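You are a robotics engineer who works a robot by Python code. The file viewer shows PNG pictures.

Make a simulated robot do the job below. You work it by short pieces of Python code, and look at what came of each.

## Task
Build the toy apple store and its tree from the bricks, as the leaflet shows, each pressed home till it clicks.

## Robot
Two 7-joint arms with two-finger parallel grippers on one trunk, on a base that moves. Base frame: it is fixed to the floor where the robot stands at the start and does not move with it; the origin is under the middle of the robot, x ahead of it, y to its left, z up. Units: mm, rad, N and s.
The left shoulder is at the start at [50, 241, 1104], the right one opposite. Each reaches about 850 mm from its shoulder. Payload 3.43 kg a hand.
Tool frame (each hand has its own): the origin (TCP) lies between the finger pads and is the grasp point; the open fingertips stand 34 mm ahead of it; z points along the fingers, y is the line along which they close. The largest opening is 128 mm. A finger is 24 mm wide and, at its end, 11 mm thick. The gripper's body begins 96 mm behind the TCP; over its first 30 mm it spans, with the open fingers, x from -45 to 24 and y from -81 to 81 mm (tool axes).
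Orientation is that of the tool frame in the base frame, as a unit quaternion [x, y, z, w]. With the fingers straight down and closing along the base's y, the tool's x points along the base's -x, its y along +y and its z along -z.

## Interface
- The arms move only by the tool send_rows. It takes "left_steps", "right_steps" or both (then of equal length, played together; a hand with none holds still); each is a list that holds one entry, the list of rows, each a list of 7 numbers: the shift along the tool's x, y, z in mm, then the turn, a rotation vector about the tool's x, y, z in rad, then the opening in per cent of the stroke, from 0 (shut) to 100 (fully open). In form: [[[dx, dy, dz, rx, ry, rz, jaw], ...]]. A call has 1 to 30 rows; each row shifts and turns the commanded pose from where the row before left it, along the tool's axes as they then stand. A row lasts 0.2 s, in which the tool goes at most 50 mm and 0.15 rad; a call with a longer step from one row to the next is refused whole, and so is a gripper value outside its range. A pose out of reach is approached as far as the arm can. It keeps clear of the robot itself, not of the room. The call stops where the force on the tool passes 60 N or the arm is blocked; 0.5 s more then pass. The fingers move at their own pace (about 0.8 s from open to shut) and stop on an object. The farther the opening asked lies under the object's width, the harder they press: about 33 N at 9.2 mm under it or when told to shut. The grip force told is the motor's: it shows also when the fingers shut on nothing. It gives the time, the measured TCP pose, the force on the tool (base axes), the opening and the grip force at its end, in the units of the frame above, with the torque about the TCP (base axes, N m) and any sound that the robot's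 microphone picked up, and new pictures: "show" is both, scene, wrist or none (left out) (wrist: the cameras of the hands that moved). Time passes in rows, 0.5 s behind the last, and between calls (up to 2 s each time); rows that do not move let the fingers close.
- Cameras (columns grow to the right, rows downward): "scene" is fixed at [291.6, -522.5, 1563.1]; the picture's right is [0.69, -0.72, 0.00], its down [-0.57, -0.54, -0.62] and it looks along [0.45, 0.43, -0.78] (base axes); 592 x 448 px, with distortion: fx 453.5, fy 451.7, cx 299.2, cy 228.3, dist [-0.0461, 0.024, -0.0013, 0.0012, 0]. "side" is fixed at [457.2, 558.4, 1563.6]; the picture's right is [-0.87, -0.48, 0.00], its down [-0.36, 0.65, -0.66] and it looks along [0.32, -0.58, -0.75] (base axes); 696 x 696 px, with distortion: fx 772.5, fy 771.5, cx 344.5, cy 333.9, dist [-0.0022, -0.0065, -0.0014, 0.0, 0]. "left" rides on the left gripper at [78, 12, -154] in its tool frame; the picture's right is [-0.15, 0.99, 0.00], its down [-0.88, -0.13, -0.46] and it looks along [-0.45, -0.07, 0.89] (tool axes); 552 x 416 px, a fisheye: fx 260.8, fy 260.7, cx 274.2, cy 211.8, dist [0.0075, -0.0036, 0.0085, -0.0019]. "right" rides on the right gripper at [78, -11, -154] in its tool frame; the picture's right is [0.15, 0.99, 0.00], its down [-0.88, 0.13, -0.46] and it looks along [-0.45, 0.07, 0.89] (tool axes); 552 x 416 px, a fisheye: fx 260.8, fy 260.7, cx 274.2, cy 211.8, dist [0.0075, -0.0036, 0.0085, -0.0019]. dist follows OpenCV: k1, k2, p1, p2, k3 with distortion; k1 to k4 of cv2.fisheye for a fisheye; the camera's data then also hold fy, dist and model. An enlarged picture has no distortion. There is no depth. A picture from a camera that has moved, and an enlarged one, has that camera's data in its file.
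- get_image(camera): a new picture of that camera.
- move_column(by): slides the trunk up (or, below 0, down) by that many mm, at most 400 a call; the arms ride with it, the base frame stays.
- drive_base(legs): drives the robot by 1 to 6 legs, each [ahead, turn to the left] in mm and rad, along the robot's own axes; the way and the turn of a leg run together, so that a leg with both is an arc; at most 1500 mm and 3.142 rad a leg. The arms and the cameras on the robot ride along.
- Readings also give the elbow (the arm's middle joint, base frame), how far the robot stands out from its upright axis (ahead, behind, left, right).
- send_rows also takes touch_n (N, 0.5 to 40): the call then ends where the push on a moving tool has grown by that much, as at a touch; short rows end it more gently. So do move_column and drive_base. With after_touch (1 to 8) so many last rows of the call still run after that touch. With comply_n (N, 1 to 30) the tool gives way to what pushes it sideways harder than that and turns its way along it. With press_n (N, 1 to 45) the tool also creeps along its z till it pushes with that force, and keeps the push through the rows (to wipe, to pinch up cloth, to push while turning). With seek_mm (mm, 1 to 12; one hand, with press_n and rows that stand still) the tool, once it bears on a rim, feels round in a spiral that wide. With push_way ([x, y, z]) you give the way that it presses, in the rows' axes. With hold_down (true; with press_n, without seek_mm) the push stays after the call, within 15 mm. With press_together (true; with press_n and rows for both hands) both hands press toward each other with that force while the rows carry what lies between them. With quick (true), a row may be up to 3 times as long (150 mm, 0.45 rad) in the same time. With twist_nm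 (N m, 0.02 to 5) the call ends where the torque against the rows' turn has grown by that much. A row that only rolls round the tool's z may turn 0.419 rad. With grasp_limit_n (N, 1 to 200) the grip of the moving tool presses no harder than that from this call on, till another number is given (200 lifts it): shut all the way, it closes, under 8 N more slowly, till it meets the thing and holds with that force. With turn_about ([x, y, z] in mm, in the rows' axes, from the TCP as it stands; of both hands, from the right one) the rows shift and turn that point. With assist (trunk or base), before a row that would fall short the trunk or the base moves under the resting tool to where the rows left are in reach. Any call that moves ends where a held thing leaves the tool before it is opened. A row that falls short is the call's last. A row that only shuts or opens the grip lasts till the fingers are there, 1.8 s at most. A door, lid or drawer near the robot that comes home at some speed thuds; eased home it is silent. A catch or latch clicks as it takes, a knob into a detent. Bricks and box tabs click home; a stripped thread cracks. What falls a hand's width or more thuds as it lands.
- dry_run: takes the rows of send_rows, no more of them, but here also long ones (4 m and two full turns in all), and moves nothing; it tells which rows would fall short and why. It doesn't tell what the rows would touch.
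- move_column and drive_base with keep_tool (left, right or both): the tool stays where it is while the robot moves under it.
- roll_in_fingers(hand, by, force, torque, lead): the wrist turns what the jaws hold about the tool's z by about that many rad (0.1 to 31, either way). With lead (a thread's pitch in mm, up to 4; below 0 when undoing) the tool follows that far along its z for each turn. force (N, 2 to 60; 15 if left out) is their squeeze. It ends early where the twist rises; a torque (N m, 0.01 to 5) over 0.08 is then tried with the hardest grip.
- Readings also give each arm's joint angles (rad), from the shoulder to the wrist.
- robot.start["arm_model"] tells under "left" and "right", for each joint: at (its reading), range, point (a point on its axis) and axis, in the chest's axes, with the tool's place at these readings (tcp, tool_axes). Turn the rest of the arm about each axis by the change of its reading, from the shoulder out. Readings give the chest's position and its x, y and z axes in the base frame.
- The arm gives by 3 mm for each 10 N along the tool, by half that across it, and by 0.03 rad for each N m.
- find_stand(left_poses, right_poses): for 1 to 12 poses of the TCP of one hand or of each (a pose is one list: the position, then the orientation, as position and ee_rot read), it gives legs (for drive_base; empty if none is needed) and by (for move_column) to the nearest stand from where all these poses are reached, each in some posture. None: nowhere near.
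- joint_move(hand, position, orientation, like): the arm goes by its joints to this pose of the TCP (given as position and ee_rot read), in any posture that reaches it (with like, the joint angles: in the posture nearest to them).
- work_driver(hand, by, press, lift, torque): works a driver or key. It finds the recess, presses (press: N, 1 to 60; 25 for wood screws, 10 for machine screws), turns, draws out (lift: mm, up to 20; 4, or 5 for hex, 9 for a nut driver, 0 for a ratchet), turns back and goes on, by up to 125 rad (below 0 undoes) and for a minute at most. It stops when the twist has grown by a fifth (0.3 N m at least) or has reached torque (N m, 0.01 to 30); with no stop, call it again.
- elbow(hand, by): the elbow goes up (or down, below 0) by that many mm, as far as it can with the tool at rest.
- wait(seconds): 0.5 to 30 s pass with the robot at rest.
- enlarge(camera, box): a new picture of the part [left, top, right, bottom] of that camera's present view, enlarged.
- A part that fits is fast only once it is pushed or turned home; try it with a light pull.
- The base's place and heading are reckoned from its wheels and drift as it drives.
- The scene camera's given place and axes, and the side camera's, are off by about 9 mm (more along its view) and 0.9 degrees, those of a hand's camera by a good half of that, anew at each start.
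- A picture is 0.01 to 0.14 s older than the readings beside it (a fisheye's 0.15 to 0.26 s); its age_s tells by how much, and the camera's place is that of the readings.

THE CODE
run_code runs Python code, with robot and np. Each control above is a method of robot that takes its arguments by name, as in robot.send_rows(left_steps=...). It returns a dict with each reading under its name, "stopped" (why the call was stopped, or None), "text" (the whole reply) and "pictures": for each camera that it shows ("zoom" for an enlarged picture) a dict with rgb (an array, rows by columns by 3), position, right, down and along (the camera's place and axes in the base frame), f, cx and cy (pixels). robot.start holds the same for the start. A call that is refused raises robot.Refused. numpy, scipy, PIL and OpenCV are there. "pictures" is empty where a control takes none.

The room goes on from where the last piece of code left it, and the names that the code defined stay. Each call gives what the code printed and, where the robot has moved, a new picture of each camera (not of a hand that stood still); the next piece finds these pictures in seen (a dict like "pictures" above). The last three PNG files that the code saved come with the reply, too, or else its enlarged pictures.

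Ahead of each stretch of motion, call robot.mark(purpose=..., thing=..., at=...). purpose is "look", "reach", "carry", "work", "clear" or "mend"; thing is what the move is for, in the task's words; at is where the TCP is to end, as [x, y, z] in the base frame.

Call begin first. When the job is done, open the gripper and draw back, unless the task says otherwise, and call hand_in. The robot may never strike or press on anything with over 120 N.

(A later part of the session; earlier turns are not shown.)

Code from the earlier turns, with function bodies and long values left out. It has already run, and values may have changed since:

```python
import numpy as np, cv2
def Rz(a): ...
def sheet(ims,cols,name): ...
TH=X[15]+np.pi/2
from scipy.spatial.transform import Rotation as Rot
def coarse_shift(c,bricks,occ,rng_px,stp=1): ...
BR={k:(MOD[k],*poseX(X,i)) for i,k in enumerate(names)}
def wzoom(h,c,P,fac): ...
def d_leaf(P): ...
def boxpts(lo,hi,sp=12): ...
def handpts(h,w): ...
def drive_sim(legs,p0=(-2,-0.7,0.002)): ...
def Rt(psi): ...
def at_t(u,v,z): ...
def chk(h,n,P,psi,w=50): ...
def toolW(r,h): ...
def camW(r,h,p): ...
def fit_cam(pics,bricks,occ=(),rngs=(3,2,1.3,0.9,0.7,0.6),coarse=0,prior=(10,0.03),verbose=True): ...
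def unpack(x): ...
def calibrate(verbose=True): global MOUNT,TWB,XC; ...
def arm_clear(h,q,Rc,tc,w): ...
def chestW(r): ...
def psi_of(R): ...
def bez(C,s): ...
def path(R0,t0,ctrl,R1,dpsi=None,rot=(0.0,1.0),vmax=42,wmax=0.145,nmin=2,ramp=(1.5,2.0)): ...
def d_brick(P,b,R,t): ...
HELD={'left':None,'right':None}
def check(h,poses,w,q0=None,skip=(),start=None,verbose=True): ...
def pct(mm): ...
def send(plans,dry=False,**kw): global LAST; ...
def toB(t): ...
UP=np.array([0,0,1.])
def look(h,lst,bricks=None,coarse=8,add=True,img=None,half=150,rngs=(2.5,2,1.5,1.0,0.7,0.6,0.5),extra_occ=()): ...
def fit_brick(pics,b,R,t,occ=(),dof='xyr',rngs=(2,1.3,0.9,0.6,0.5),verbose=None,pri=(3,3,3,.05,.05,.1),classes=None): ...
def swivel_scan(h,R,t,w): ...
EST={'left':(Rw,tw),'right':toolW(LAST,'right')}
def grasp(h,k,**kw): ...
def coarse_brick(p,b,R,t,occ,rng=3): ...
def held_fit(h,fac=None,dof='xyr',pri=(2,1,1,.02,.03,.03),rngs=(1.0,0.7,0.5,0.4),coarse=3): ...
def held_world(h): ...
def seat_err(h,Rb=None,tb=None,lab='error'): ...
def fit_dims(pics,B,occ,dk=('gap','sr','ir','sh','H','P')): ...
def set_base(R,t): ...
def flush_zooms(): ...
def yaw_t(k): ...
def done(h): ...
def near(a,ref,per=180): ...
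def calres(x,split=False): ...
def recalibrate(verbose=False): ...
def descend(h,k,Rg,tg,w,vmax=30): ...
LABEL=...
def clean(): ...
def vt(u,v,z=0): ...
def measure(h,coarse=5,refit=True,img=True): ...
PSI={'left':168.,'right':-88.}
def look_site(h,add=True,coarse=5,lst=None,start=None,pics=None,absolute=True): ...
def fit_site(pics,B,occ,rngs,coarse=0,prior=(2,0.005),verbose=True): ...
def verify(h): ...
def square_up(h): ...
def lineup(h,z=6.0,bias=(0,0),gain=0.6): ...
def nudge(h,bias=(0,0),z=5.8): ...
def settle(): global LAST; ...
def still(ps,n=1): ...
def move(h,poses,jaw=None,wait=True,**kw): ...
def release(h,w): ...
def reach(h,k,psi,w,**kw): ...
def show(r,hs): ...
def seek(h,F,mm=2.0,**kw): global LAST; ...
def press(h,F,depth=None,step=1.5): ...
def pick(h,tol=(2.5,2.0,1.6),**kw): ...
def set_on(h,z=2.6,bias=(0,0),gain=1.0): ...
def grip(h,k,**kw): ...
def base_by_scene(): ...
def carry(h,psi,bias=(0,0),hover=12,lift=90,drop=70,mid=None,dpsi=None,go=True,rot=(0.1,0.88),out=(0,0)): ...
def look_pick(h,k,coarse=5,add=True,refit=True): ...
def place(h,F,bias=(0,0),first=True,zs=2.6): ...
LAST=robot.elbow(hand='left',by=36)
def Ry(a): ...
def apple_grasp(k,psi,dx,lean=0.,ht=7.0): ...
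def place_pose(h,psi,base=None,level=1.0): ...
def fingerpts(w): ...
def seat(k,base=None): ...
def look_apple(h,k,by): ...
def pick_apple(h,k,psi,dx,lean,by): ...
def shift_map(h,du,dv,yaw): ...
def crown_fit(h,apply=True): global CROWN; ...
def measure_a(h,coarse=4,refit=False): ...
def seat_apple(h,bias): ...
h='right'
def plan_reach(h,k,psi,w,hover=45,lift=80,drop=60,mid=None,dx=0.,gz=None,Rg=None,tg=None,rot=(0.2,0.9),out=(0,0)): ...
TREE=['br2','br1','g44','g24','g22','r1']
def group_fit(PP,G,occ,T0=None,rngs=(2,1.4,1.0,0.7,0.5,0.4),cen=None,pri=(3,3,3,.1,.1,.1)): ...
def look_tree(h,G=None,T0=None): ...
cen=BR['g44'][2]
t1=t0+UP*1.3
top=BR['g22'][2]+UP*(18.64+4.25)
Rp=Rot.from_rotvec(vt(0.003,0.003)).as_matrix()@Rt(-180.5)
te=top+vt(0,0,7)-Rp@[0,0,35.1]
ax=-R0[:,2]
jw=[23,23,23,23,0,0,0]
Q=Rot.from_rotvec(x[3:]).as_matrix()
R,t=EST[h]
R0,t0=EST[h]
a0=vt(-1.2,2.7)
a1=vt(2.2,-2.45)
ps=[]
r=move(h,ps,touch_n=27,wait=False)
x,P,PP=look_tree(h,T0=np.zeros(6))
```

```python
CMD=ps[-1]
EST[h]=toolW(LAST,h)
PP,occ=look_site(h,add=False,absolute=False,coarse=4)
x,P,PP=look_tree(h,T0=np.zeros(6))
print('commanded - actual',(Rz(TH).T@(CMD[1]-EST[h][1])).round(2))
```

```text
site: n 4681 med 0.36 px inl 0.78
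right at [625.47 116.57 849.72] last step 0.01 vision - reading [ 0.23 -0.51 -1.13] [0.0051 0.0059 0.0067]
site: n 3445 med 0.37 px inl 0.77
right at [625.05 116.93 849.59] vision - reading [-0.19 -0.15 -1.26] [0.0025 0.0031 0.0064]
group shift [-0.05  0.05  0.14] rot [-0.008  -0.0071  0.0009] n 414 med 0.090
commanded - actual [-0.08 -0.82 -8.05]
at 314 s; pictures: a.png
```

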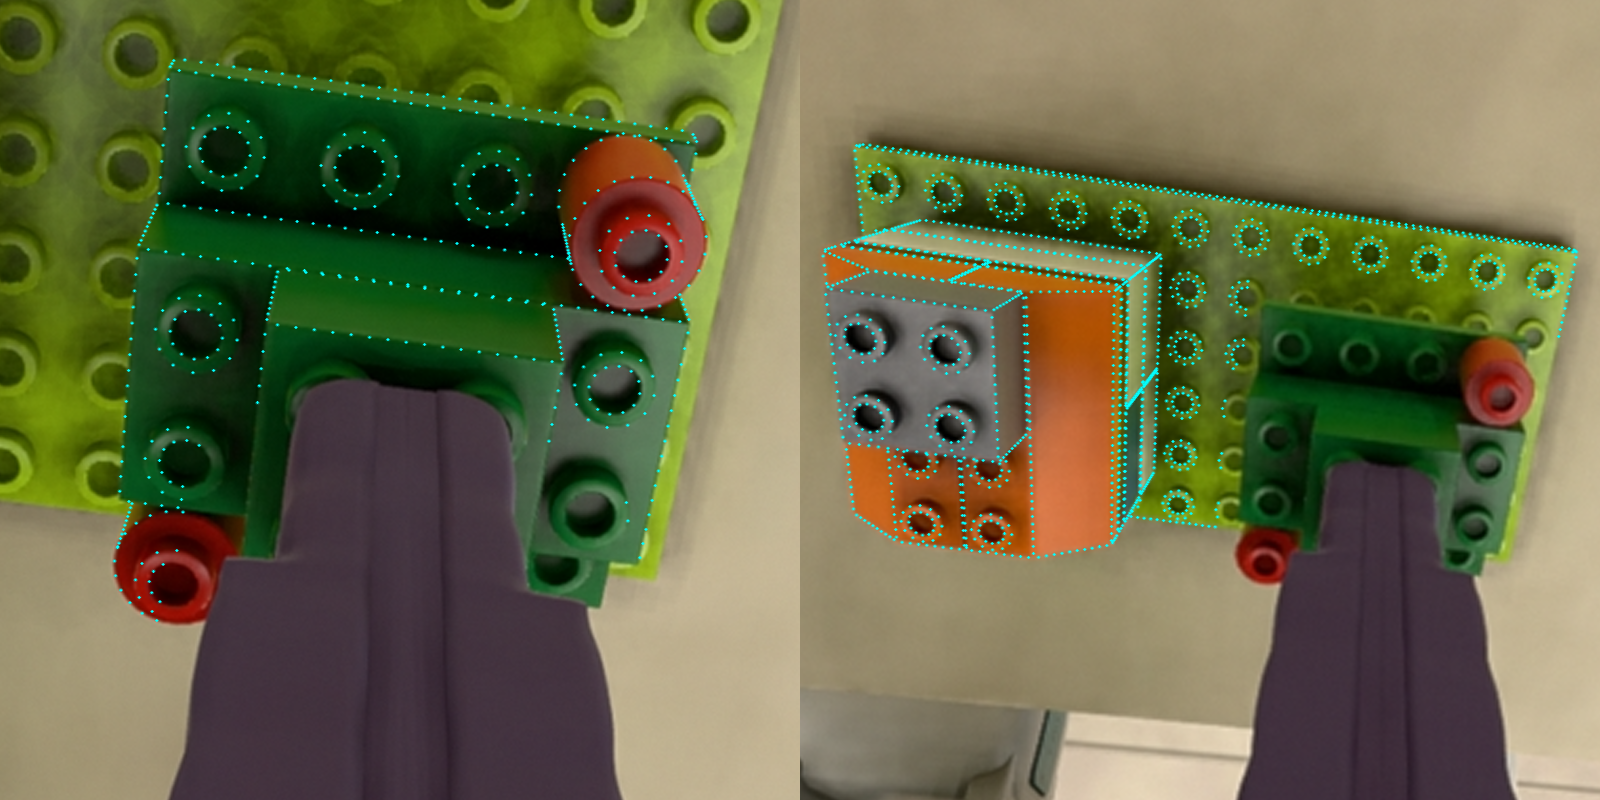

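```python
EST[h]=(EST[h][0],EST[h][1]-UP*6.5)      # commanded pose, with the arm's spring
k='r3'; Rg,tg=apple_grasp(k,-180,6.3,0)
KW=dict(hover=38,lift=50,drop=70,Rg=Rg,tg=tg,mid=[at_t(720,170,900)])
ps,jaws,c=plan_reach(h,k,-180,28,**KW)
print([(Rz(TH).T@p[1]).round(0).tolist() for p in ps]); ok=send({h:(ps,jaws,EST[h])},dry=True)
c=check(h,ps[2:],28,start=ps[1])
assert ok and c['arm']>18 and c['hand']>20 and c['fing']>3
robot.mark(purpose='reach',thing=LABEL[k],at=toB(tg))
r=move(h,ps,jaws); PSI[h]=-180
im1=look_apple(h,k,'loose'); sheet([im1],1,'a.png')
```

```text
right rows 10 ik err 0.0 leaflet: hand 86 arm 100 fingers (-2.2, 'g22', 0) held (999, '') end q [ 1.52  0.06 -1.73  1.32 -1.58  1.4   1.24] elbow z 1085
[[625.0, 117.0, 850.0], [627.0, 118.0, 869.0], [652.0, 132.0, 884.0], [686.0, 152.0, 886.0], [720.0, 172.0, 881.0], [753.0, 192.0, 871.0], [784.0, 211.0, 856.0], [807.0, 225.0, 831.0], [815.0, 230.0, 809.0], [816.0, 230.0, 801.0]]
dry: every row is in reach
right rows 8 ik err 0.0 leaflet: hand 86 arm 100 fingers (26.8, 'r3', 7) held (999, '') end q [ 1.52  0.06 -1.73  1.32 -1.57  1.4   1.24] elbow z 1085
right T [814.9 229.2 798.9] psi 179.5 F [-0.2, -1.2, -1.1] M [0.03, 0.0, 0.0] w 28.1 0.1 q [ 1.52  0.06 -1.73  1.31 -1.58  1.41  1.25] t 316.9  
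coarse [-1.3  1.3] 1.47
fit_cam n 411 med px 0.43 inl 0.71 dx [ 0.2  -1.13  0.51] [ 0.0004 -0.0033  0.0015]
right vision - reading [ 1.09 -0.83  0.26] [ 0.0016 -0.0028  0.0015]
right at [815.77 228.39 799.07] r3 in tool [ 5.9  -2.54 77.91] ['wpl']
r3 n 86 med 0.070 inl 0.98 shift(T) [ 0.07 -0.04  0.  ] [0. 0. 0.]
apple moved in the map by [-0.09 -0.06  0.  ]
at 317 s; pictures: scene, right, side, a.png
```

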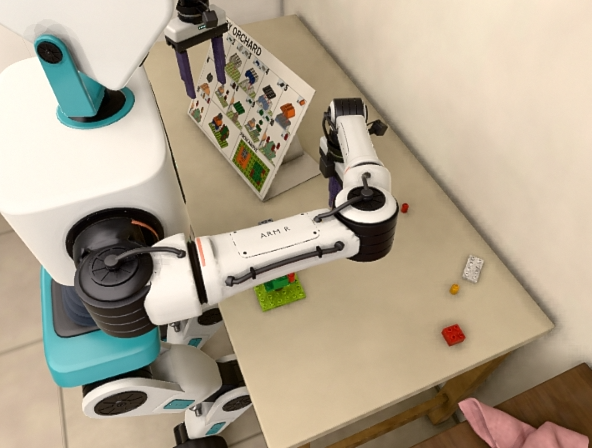

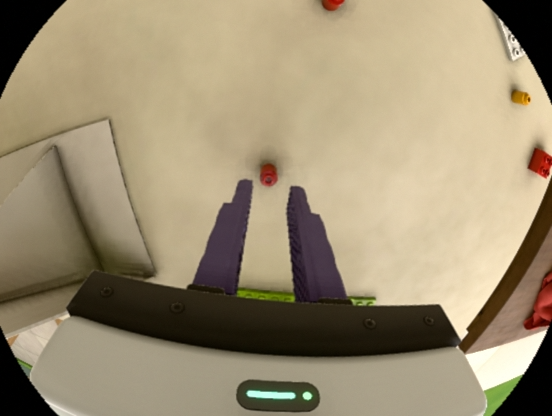

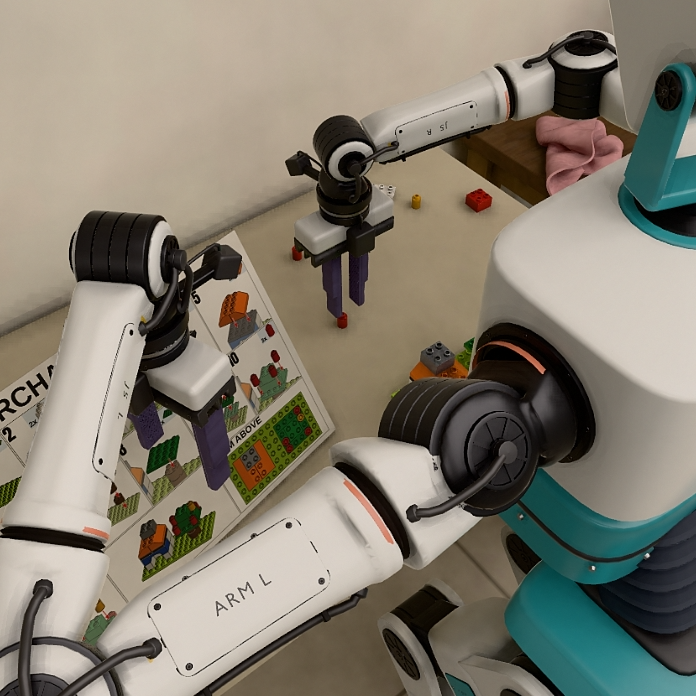

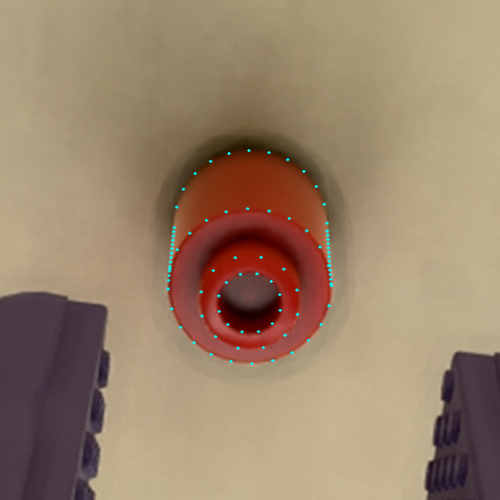

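```python
r=pick_apple(h,k,-180,6.3,0,'loose')
print(HELD[h])
CK=dict(bias=(-5,0),hover=10,lift=120,drop=85,mid=[at_t(740,170,920),at_t(610,100,915)])
carry(h,-180,go=False,**CK)
```

```text
coarse [-1.3  0.6] 1.47
fit_cam n 454 med px 0.38 inl 0.75 dx [ 0.71 -1.37  0.64] [ 0.0012 -0.0009  0.0014]
right vision - reading [ 1.27 -0.87  0.59] [ 0.0014 -0.0004  0.0014]
right at [815.96 228.35 799.4 ] r3 in tool [ 5.82 -2.54 78.22] ['wpl']
r3 n 87 med 0.072 inl 0.98 shift(T) [ 0.07 -0.05  0.  ] [0. 0. 0.]
apple moved in the map by [-0.09 -0.07  0.  ]
right rows 4 ik err 0.0 leaflet: hand 87 arm 95 fingers (6.1, 'r3', 1) held (999, '') end q [ 1.46  0.05 -1.77  1.28 -1.62  1.35  1.23] elbow z 1067
right T [815.1 231.3 763.8] psi -180.0 F [0.1, -0.9, 0.5] M [0.0, 0.0, 0.03] w 28.1 0.0 q [ 1.47  0.04 -1.77  1.28 -1.62  1.35  1.23] t 318.6  
coarse [-0.5  0. ] 1.46
fit_cam n 160 med px 0.33 inl 0.81 dx [-0.   -0.34  0.1 ] [-0.0005  0.0007  0.0002]
right vision - reading [ 0.07 -0.44  0.14] [-0.0007  0.0004  0.0002]
right at [815.05 230.87 763.85] r3 in tool [ 6.41  0.64 42.72] []
r3 n 86 med 0.062 inl 0.99 shift(T) [-0.01 -0.    0.  ] [0. 0. 0.]
apple moved in the map by [-0.01 -0.    0.  ]
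to go [0.33 0.62 0.19]
right T [815.  231.3 763.7] psi -180.0 F [-0.3, -0.6, 0.0] M [0.0, 0.0, 0.04] w 14.1 33.5 q [ 1.47  0.04 -1.77  1.28 -1.62  1.35  1.23] t 319.8  
held n 70 med 0.061 inl 0.93 shift(T) [-0.06  0.18  0.  ] [0. 0. 0.]
  (6 dof) n 76 med 0.055 inl 0.99 shift(T) [ 0.06 -0.05  0.12] [-0.0101 -0.0016 -0.0226]
in tool [ 6.35 -0.18 42.72] z axis [ 0.0052  0.     -1.    ] yaw 180.00
('r3', array([[-9.99986319e-01, -1.09915591e-15,  5.23080802e-03],
       [ 1.15574570e-15,  1.00000000e+00,  1.99754858e-16],
       [-5.23080802e-03, -2.05476819e-16, -9.99986319e-01]]), array([ 6.34736573, -0.18283184, 42.72091065]))
right rows 13 ik err 0.0 leaflet: hand 85 arm 94 fingers (7.4, 'g22', 11) held (5.5, 'g24', 11) end q [ 1.59  0.58 -1.78  2.46 -1.72  1.43  1.88] elbow z 1106
dry: every row is in reach
end psi -180.5
[[815.0, 231.0, 773.0], [814.0, 230.0, 802.0], [804.0, 223.0, 839.0], [782.0, 207.0, 866.0], [754.0, 189.0, 884.0], [723.0, 169.0, 895.0], [690.0, 149.0, 902.0], [657.0, 129.0, 904.0], [624.0, 111.0, 901.0], [596.0, 95.0, 881.0], [589.0, 92.0, 850.0], [589.0, 92.0, 831.0], [589.0, 92.0, 825.0]]
at 320 s; pictures: scene, right, side, a.png
```

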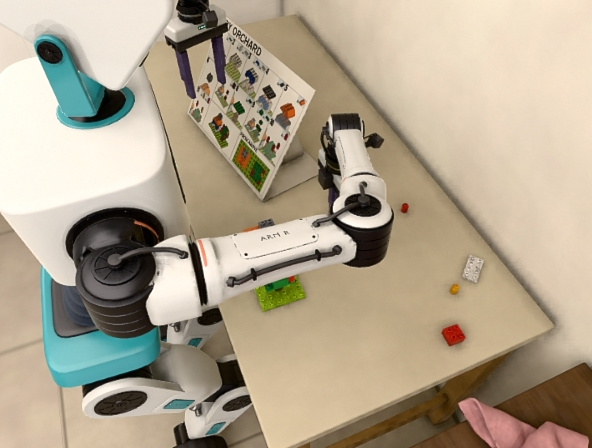

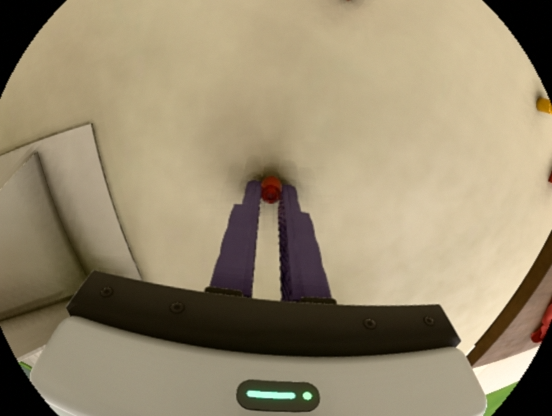

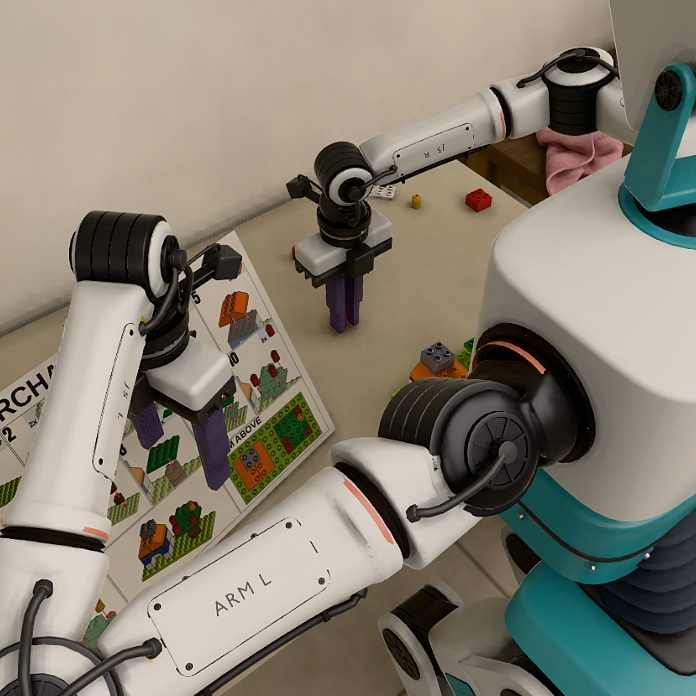

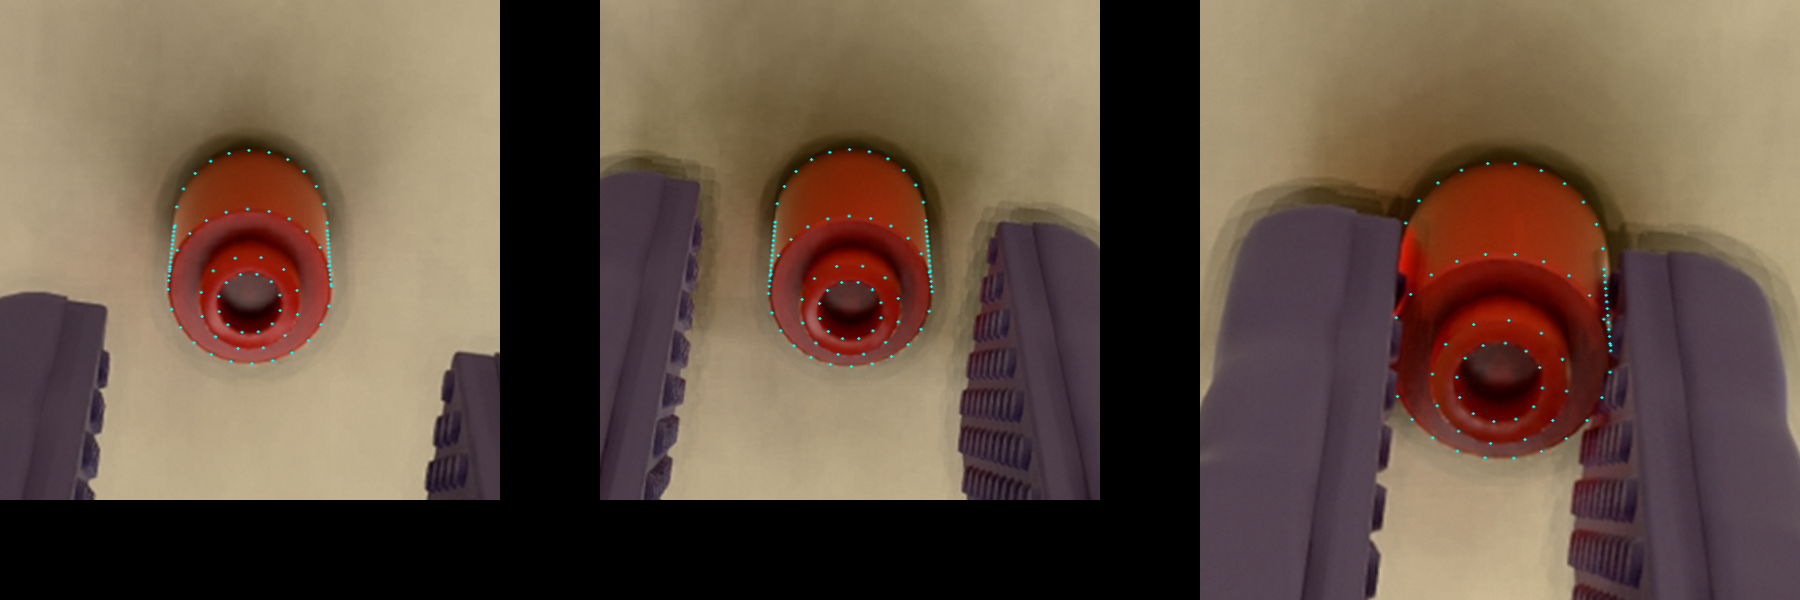

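```python
CK=dict(bias=(-6,0),hover=10,lift=120,drop=95,mid=[at_t(730,165,920),at_t(595,95,915)])
r=carry(h,-180,**CK)
e,yw=measure_a(h,5,True)
```

```text
right rows 13 ik err 0.0 leaflet: hand 85 arm 94 fingers (8.5, 'g22', 11) held (5.9, 'g44', 12) end q [ 1.59  0.58 -1.78  2.47 -1.72  1.43  1.89] elbow z 1106
dry: every row is in reach
end psi -180.5
right T [587.4  91.3 825.6] psi 179.5 F [-0.4, -0.6, -1.1] M [0.01, -0.03, -0.01] w 14.1 32.8 q [ 1.6   0.57 -1.79  2.46 -1.72  1.42  1.88] t 322.9  
site: n 4776 med 0.33 px inl 0.80
right at [590.68  92.41 825.29] last step 0.01 vision - reading [ 3.25  1.09 -0.37] [0.0056 0.0026 0.0088]
crown shift [0.  0.  0.3] n 604 med 0.120
held n 69 med 0.079 inl 0.93 shift(T) [ 0.08 -0.07  0.  ] [0. 0. 0.]
  (6 dof) n 71 med 0.048 inl 0.93 shift(T) [-0.33 -0.06 -0.81] [-0.0106 -0.0086  0.014 ]
in tool [ 6.43 -0.11 42.72] z axis [ 0.0052  0.     -1.    ] yaw 180.00
error u,v,z [-3.54  0.36 10.23] yaw 0.0000 tilt [ 0.0061 -0.006 ]
at 323 s; pictures: scene, right, side, a.png
```

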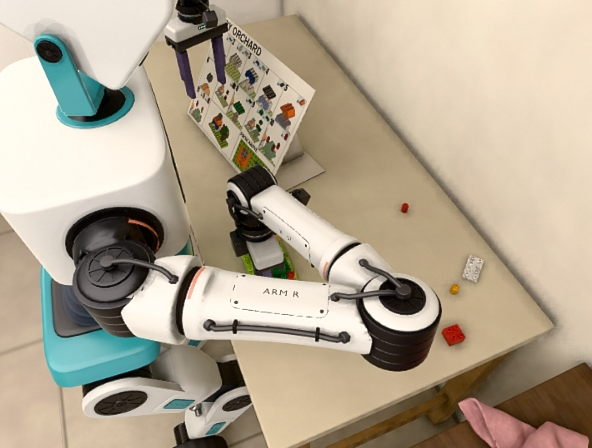

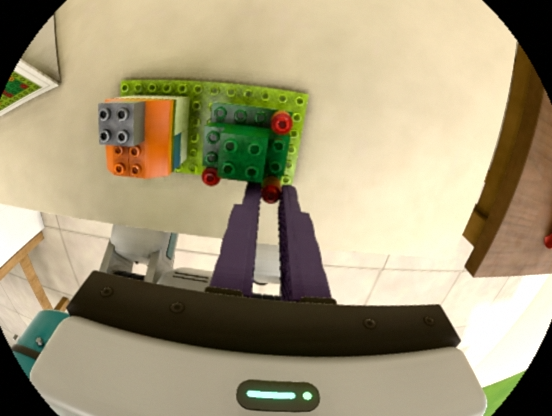

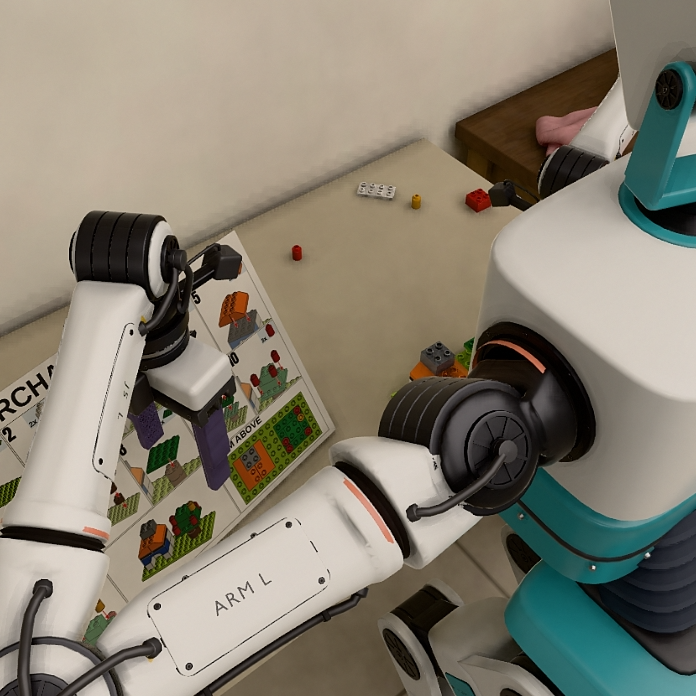

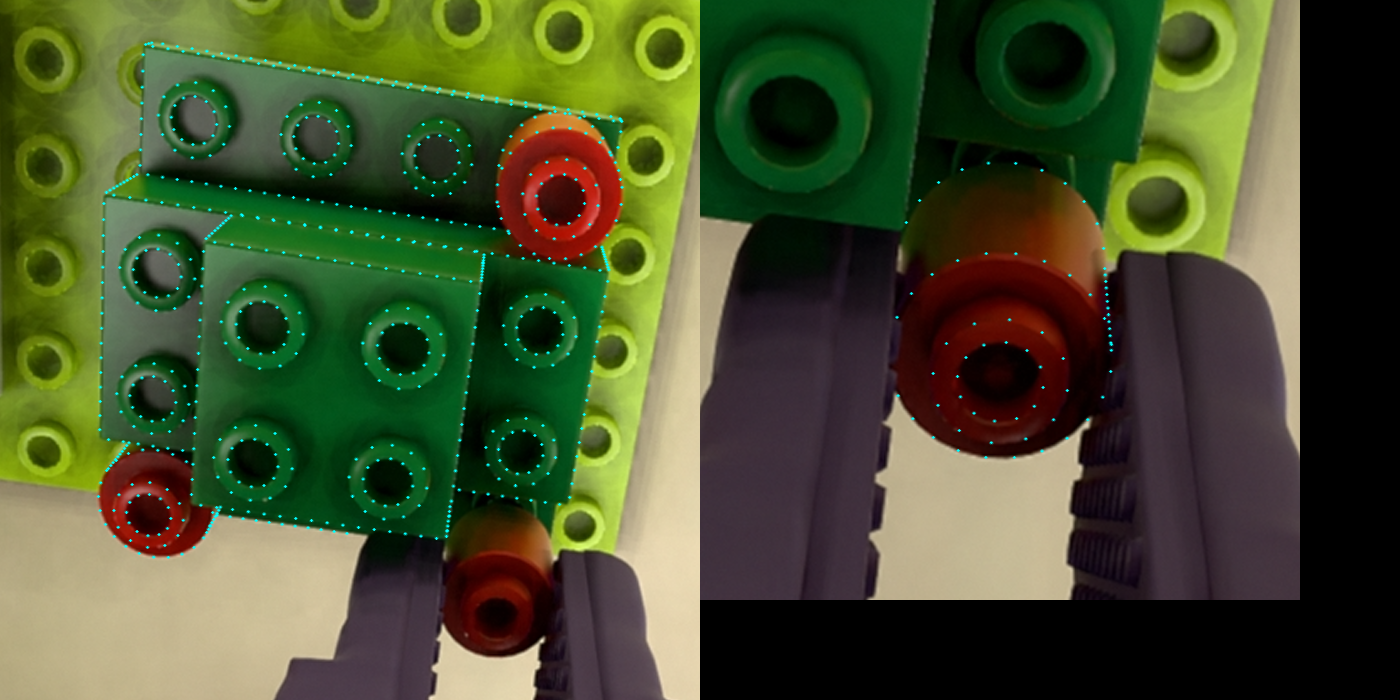

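```python
lineup(h,z=5.9,bias=(-0.5,0))
e,yw=measure_a(h,3)
E0=EST[h]
x,P,PP=look_tree(h,T0=np.zeros(6))
def rel_seat(h,x):
    Q=Rot.from_rotvec(x[3:]).as_matrix(); cen=BR['g44'][2]; Rs,ts=seat(HELD[h][0]); ts=cen+Q@(ts-cen)+x[:3]; Rb,tb=held_world(h)
    e=Rz(TH).T@(tb-ts); a=Rz(TH).T@np.cross(Rb[:,2],Q@Rs[:,2]); print('apple rel. seat',e.round(2),'turn left',a.round(4)); return e,a
rel_seat(h,x)
```

```text
right T [592.8  91.1 821.8] psi 179.1 F [-0.8, 0.1, -0.6] M [-0.02, 0.0, -0.03] w 14.1 33.0 q [ 1.59  0.58 -1.8   2.45 -1.73  1.42  1.88] t 324.1  
site: n 4700 med 0.32 px inl 0.79
right at [593.11  91.6  821.39] last step 0.02 vision - reading [ 0.41  0.42 -0.47] [0.0051 0.0026 0.008 ]
crown shift [-0.08 -0.01  0.04] n 581 med 0.101
error u,v,z [-1.03 -0.52  6.29] yaw 0.0000 tilt [ 0.0061 -0.0055]
site: n 3358 med 0.30 px inl 0.82
right at [592.89  91.83 821.4 ] vision - reading [ 0.18  0.64 -0.47] [0.003  0.0006 0.0074]
group shift [-0.05  0.22 -0.17] rot [ 0.0015 -0.0048 -0.001 ] n 577 med 0.097
apple rel. seat [-1.07 -0.62  6.63] turn left [-0.0019 -0.0089 -0.    ]
at 325 s; pictures: scene, right, side, a.png
```

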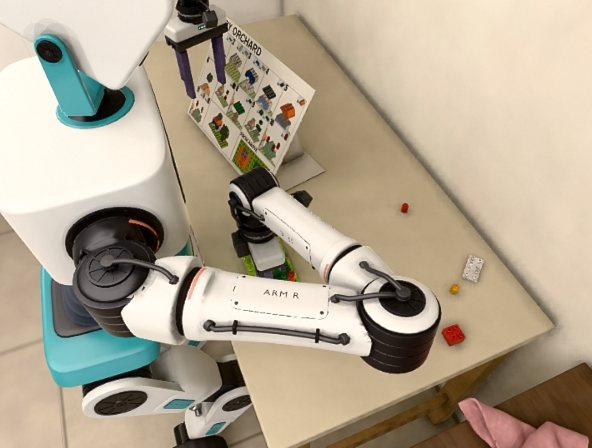

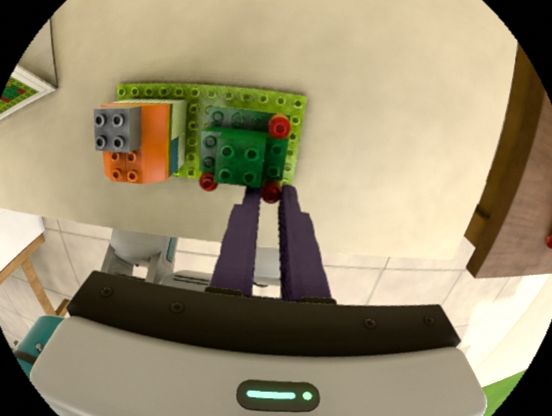

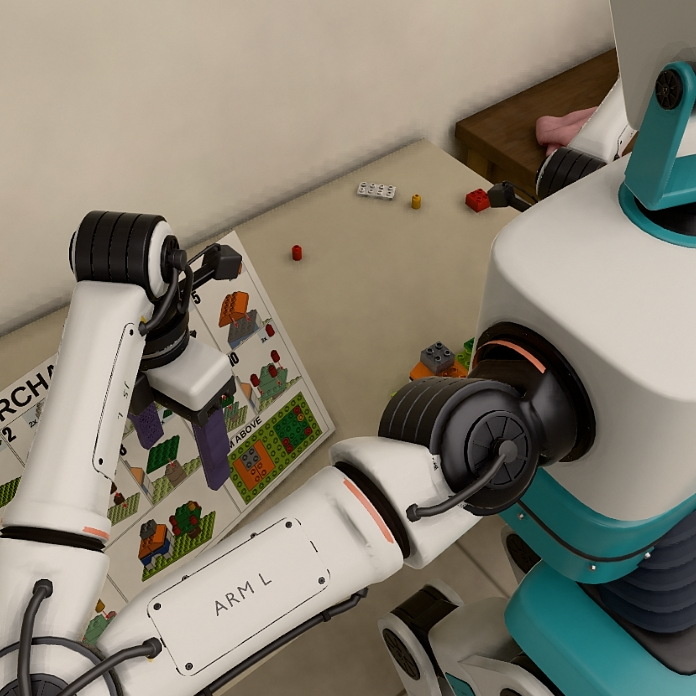

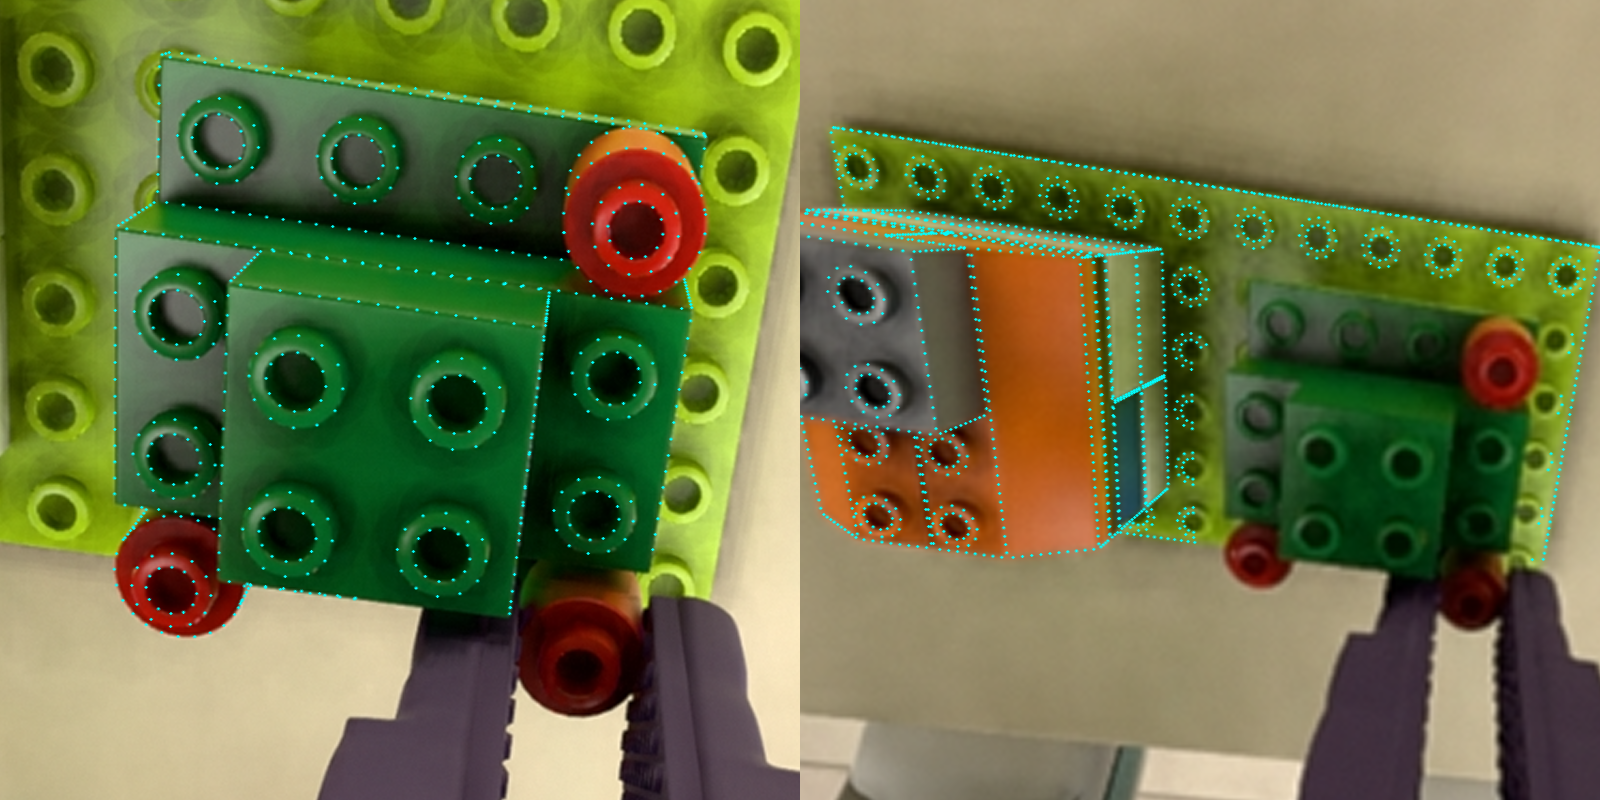

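```python
def soft_set(h,d,z_now,z=3.9):
    R0,t0=EST[h]; dz=z_now-z; dd=vt(*d)
    ps=[(R0,t0+dd-UP*max(0,min(dz*0.3,z_now-5.0))),(R0,t0+dd-UP*dz*0.7),(R0,t0+dd-UP*dz)]
    robot.mark(purpose='carry',thing=LABEL[HELD[h][0]],at=toB(seat(HELD[h][0])[1]-R0@HELD[h][2]))
    r=move(h,ps); print('force',(Rz(TH).T@np.array(LAST[h+'_mean force'])).round(2),r.get('heard')); return r
soft_set(h,(0.9,0.3),6.45)
x,P,PP=look_tree(h,T0=x); e,a=rel_seat(h,x)
```

```text
right T [592.3  92.7 819. ] psi 179.1 F [0.3, 0.0, -0.4] M [-0.01, -0.05, 0.01] w 14.1 33.2 q [ 1.59  0.58 -1.81  2.45 -1.74  1.42  1.88] t 325.5  
force [ 0.18 -0.06 -0.16] None
site: n 3337 med 0.30 px inl 0.82
right at [593.24  92.62 819.11] vision - reading [ 0.94 -0.25  0.05] [0.0031 0.0007 0.0077]
group shift [-0.05  0.23 -0.18] rot [ 0.0016 -0.0035 -0.0009] n 572 med 0.091
apple rel. seat [-0.72  0.16  4.32] turn left [-0.002  -0.0077 -0.    ]
at 326 s; pictures: scene, side, a.png
```

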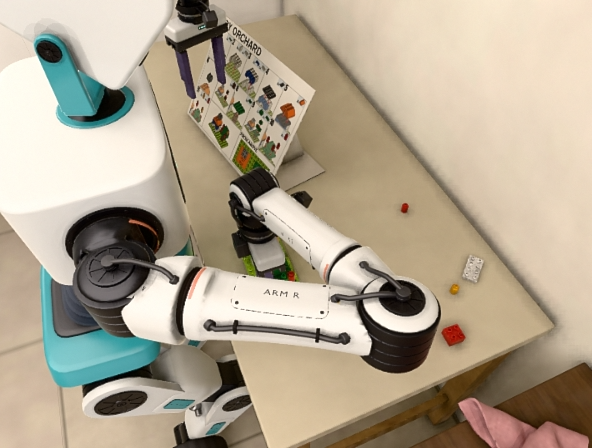

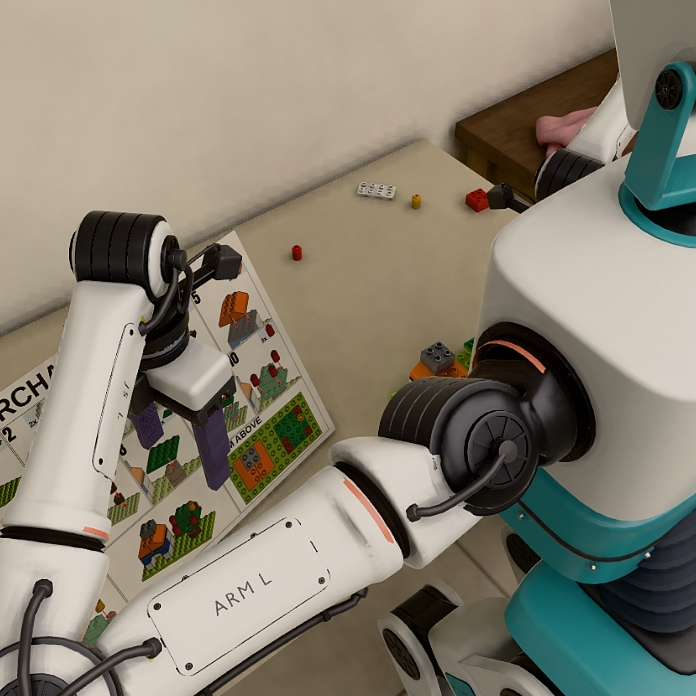

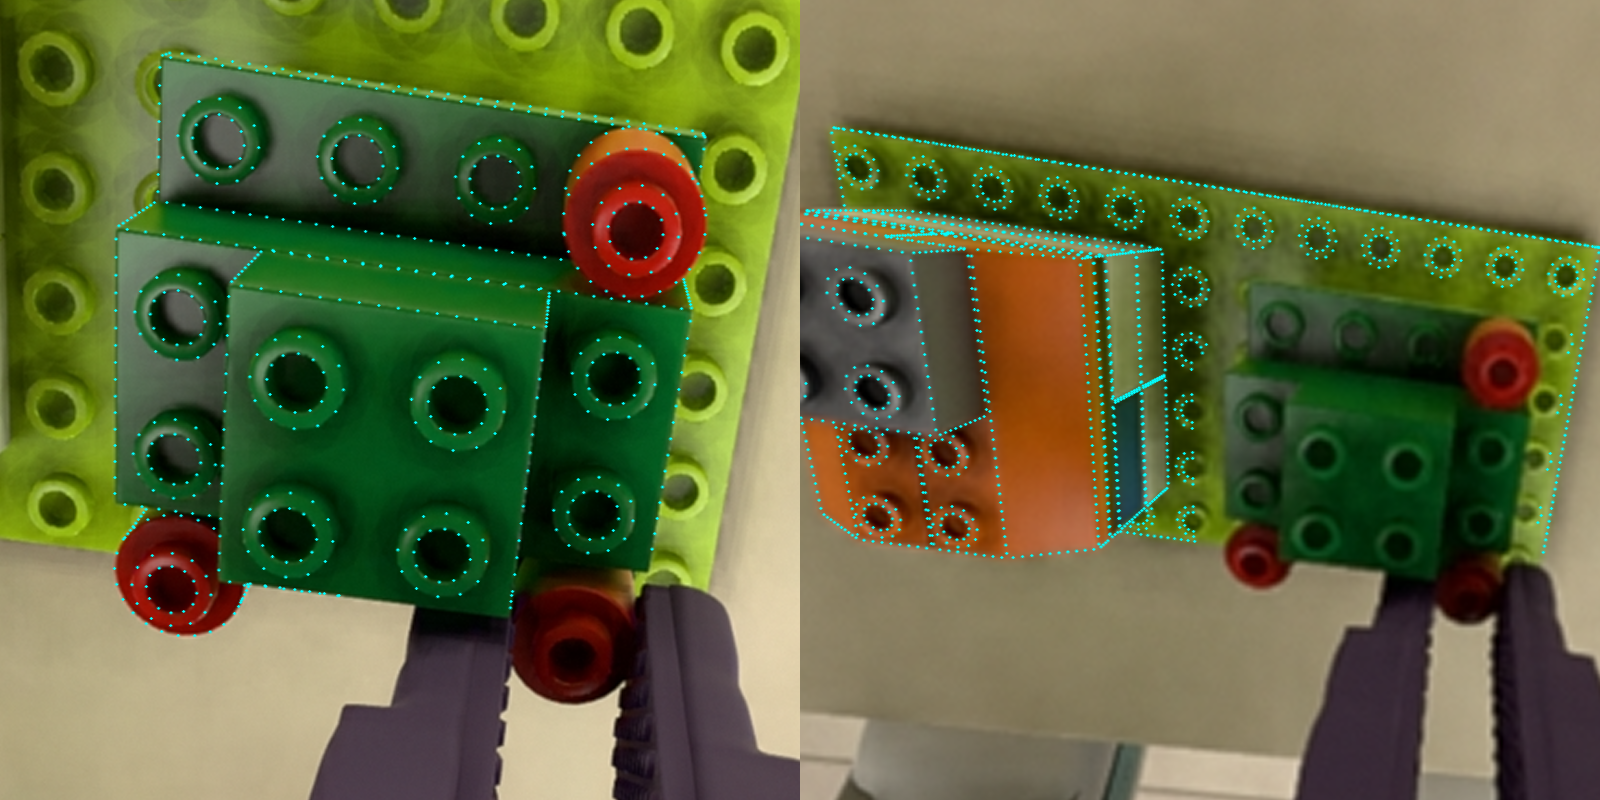

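```python
R0,t0=EST[h]; dd=vt(0.95,0.0)
robot.mark(purpose='carry',thing=LABEL[k],at=toB(seat(k)[1]-R0@HELD[h][2]))
r=move(h,[(R0,t0+dd),(R0,t0+dd-UP*0.45),(R0,t0+dd-UP*0.95)]); print('force',(Rz(TH).T@np.array(LAST[h+'_mean force'])).round(2),r.get('heard'))
x,P,PP=look_tree(h,T0=x); e,a=rel_seat(h,x)
```

```text
right T [594.   92.2 818.7] psi 179.1 F [0.5, 0.2, -0.5] M [0.0, 0.01, 0.02] w 14.1 33.0 q [ 1.59  0.58 -1.81  2.45 -1.74  1.42  1.88] t 326.8  
force [0.05 0.04 0.38] None
site: n 3346 med 0.32 px inl 0.83
right at [593.9   92.52 818.15] vision - reading [-0.03  0.38 -0.51] [0.0027 0.0004 0.0058]
group shift [-0.07  0.23 -0.18] rot [ 0.0008 -0.0035 -0.0009] n 572 med 0.097
apple rel. seat [-0.04  0.04  3.35] turn left [-0.0023 -0.0074 -0.    ]
at 327 s; pictures: scene, side, a.png
```

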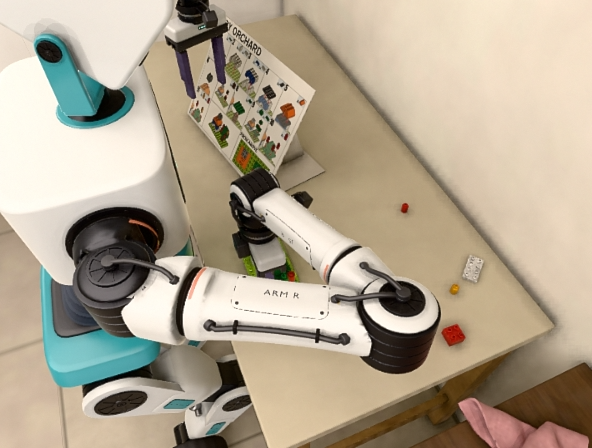

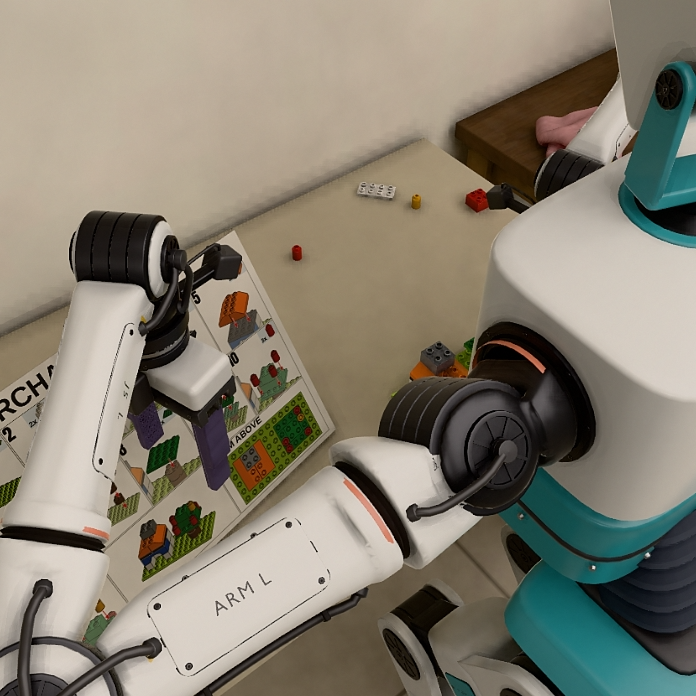

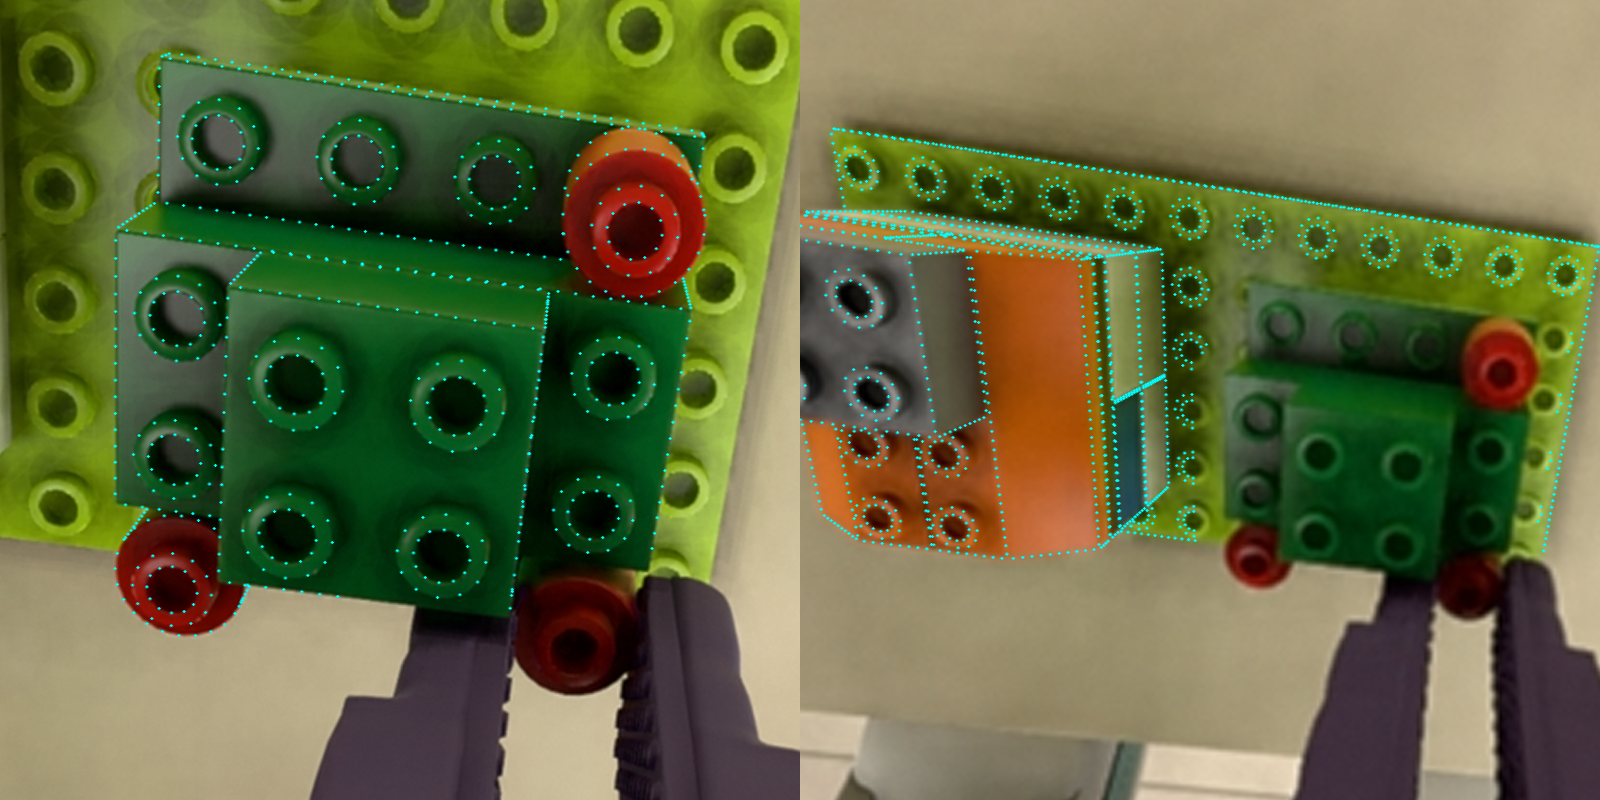

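```python
def soft_press(h,z_now,inw,F=6.5,side=0.25,extra=2.1):
    R0,t0=EST[h]; depth=z_now+extra; n=int(np.ceil(depth/0.5))
    ps=[(R0,t0+inw*side*np.clip((depth*i/n-0.8)/1.5,0,1)-UP*depth*i/n) for i in range(1,n+1)]
    robot.mark(purpose='work',thing=LABEL[HELD[h][0]],at=toB(t0-UP*z_now))
    r=move(h,ps,touch_n=F,wait=False); print('HEARD',r.get('heard'),r['stopped'])
    if r['stopped'] is None: EST[h]=(R0,t0-UP*z_now)
    return r
r=soft_press(h,3.35,vt(0.707,0.707))
x,P,PP=look_tree(h,T0=x); e,a=rel_seat(h,x)
```

```text
right T [592.7  92.9 815.1] psi 179.1 F [-1.3, 0.3, 5.3] M [-0.06, 0.02, -0.02] w 14.1 32.9 q [ 1.58  0.58 -1.82  2.44 -1.76  1.41  1.88] t 329.7  click
HEARD click None
site: n 3317 med 0.31 px inl 0.82
right at [593.85  92.5  814.68] vision - reading [ 1.13 -0.43 -0.38] [0.0021 0.0029 0.0063]
group shift [-0.07  0.32 -0.42] rot [ 0.0021 -0.0048 -0.0015] n 567 med 0.095
apple rel. seat [-0.   -0.07  0.18] turn left [-0.0012 -0.0073 -0.    ]
at 330 s; pictures: scene, right, side, a.png
```

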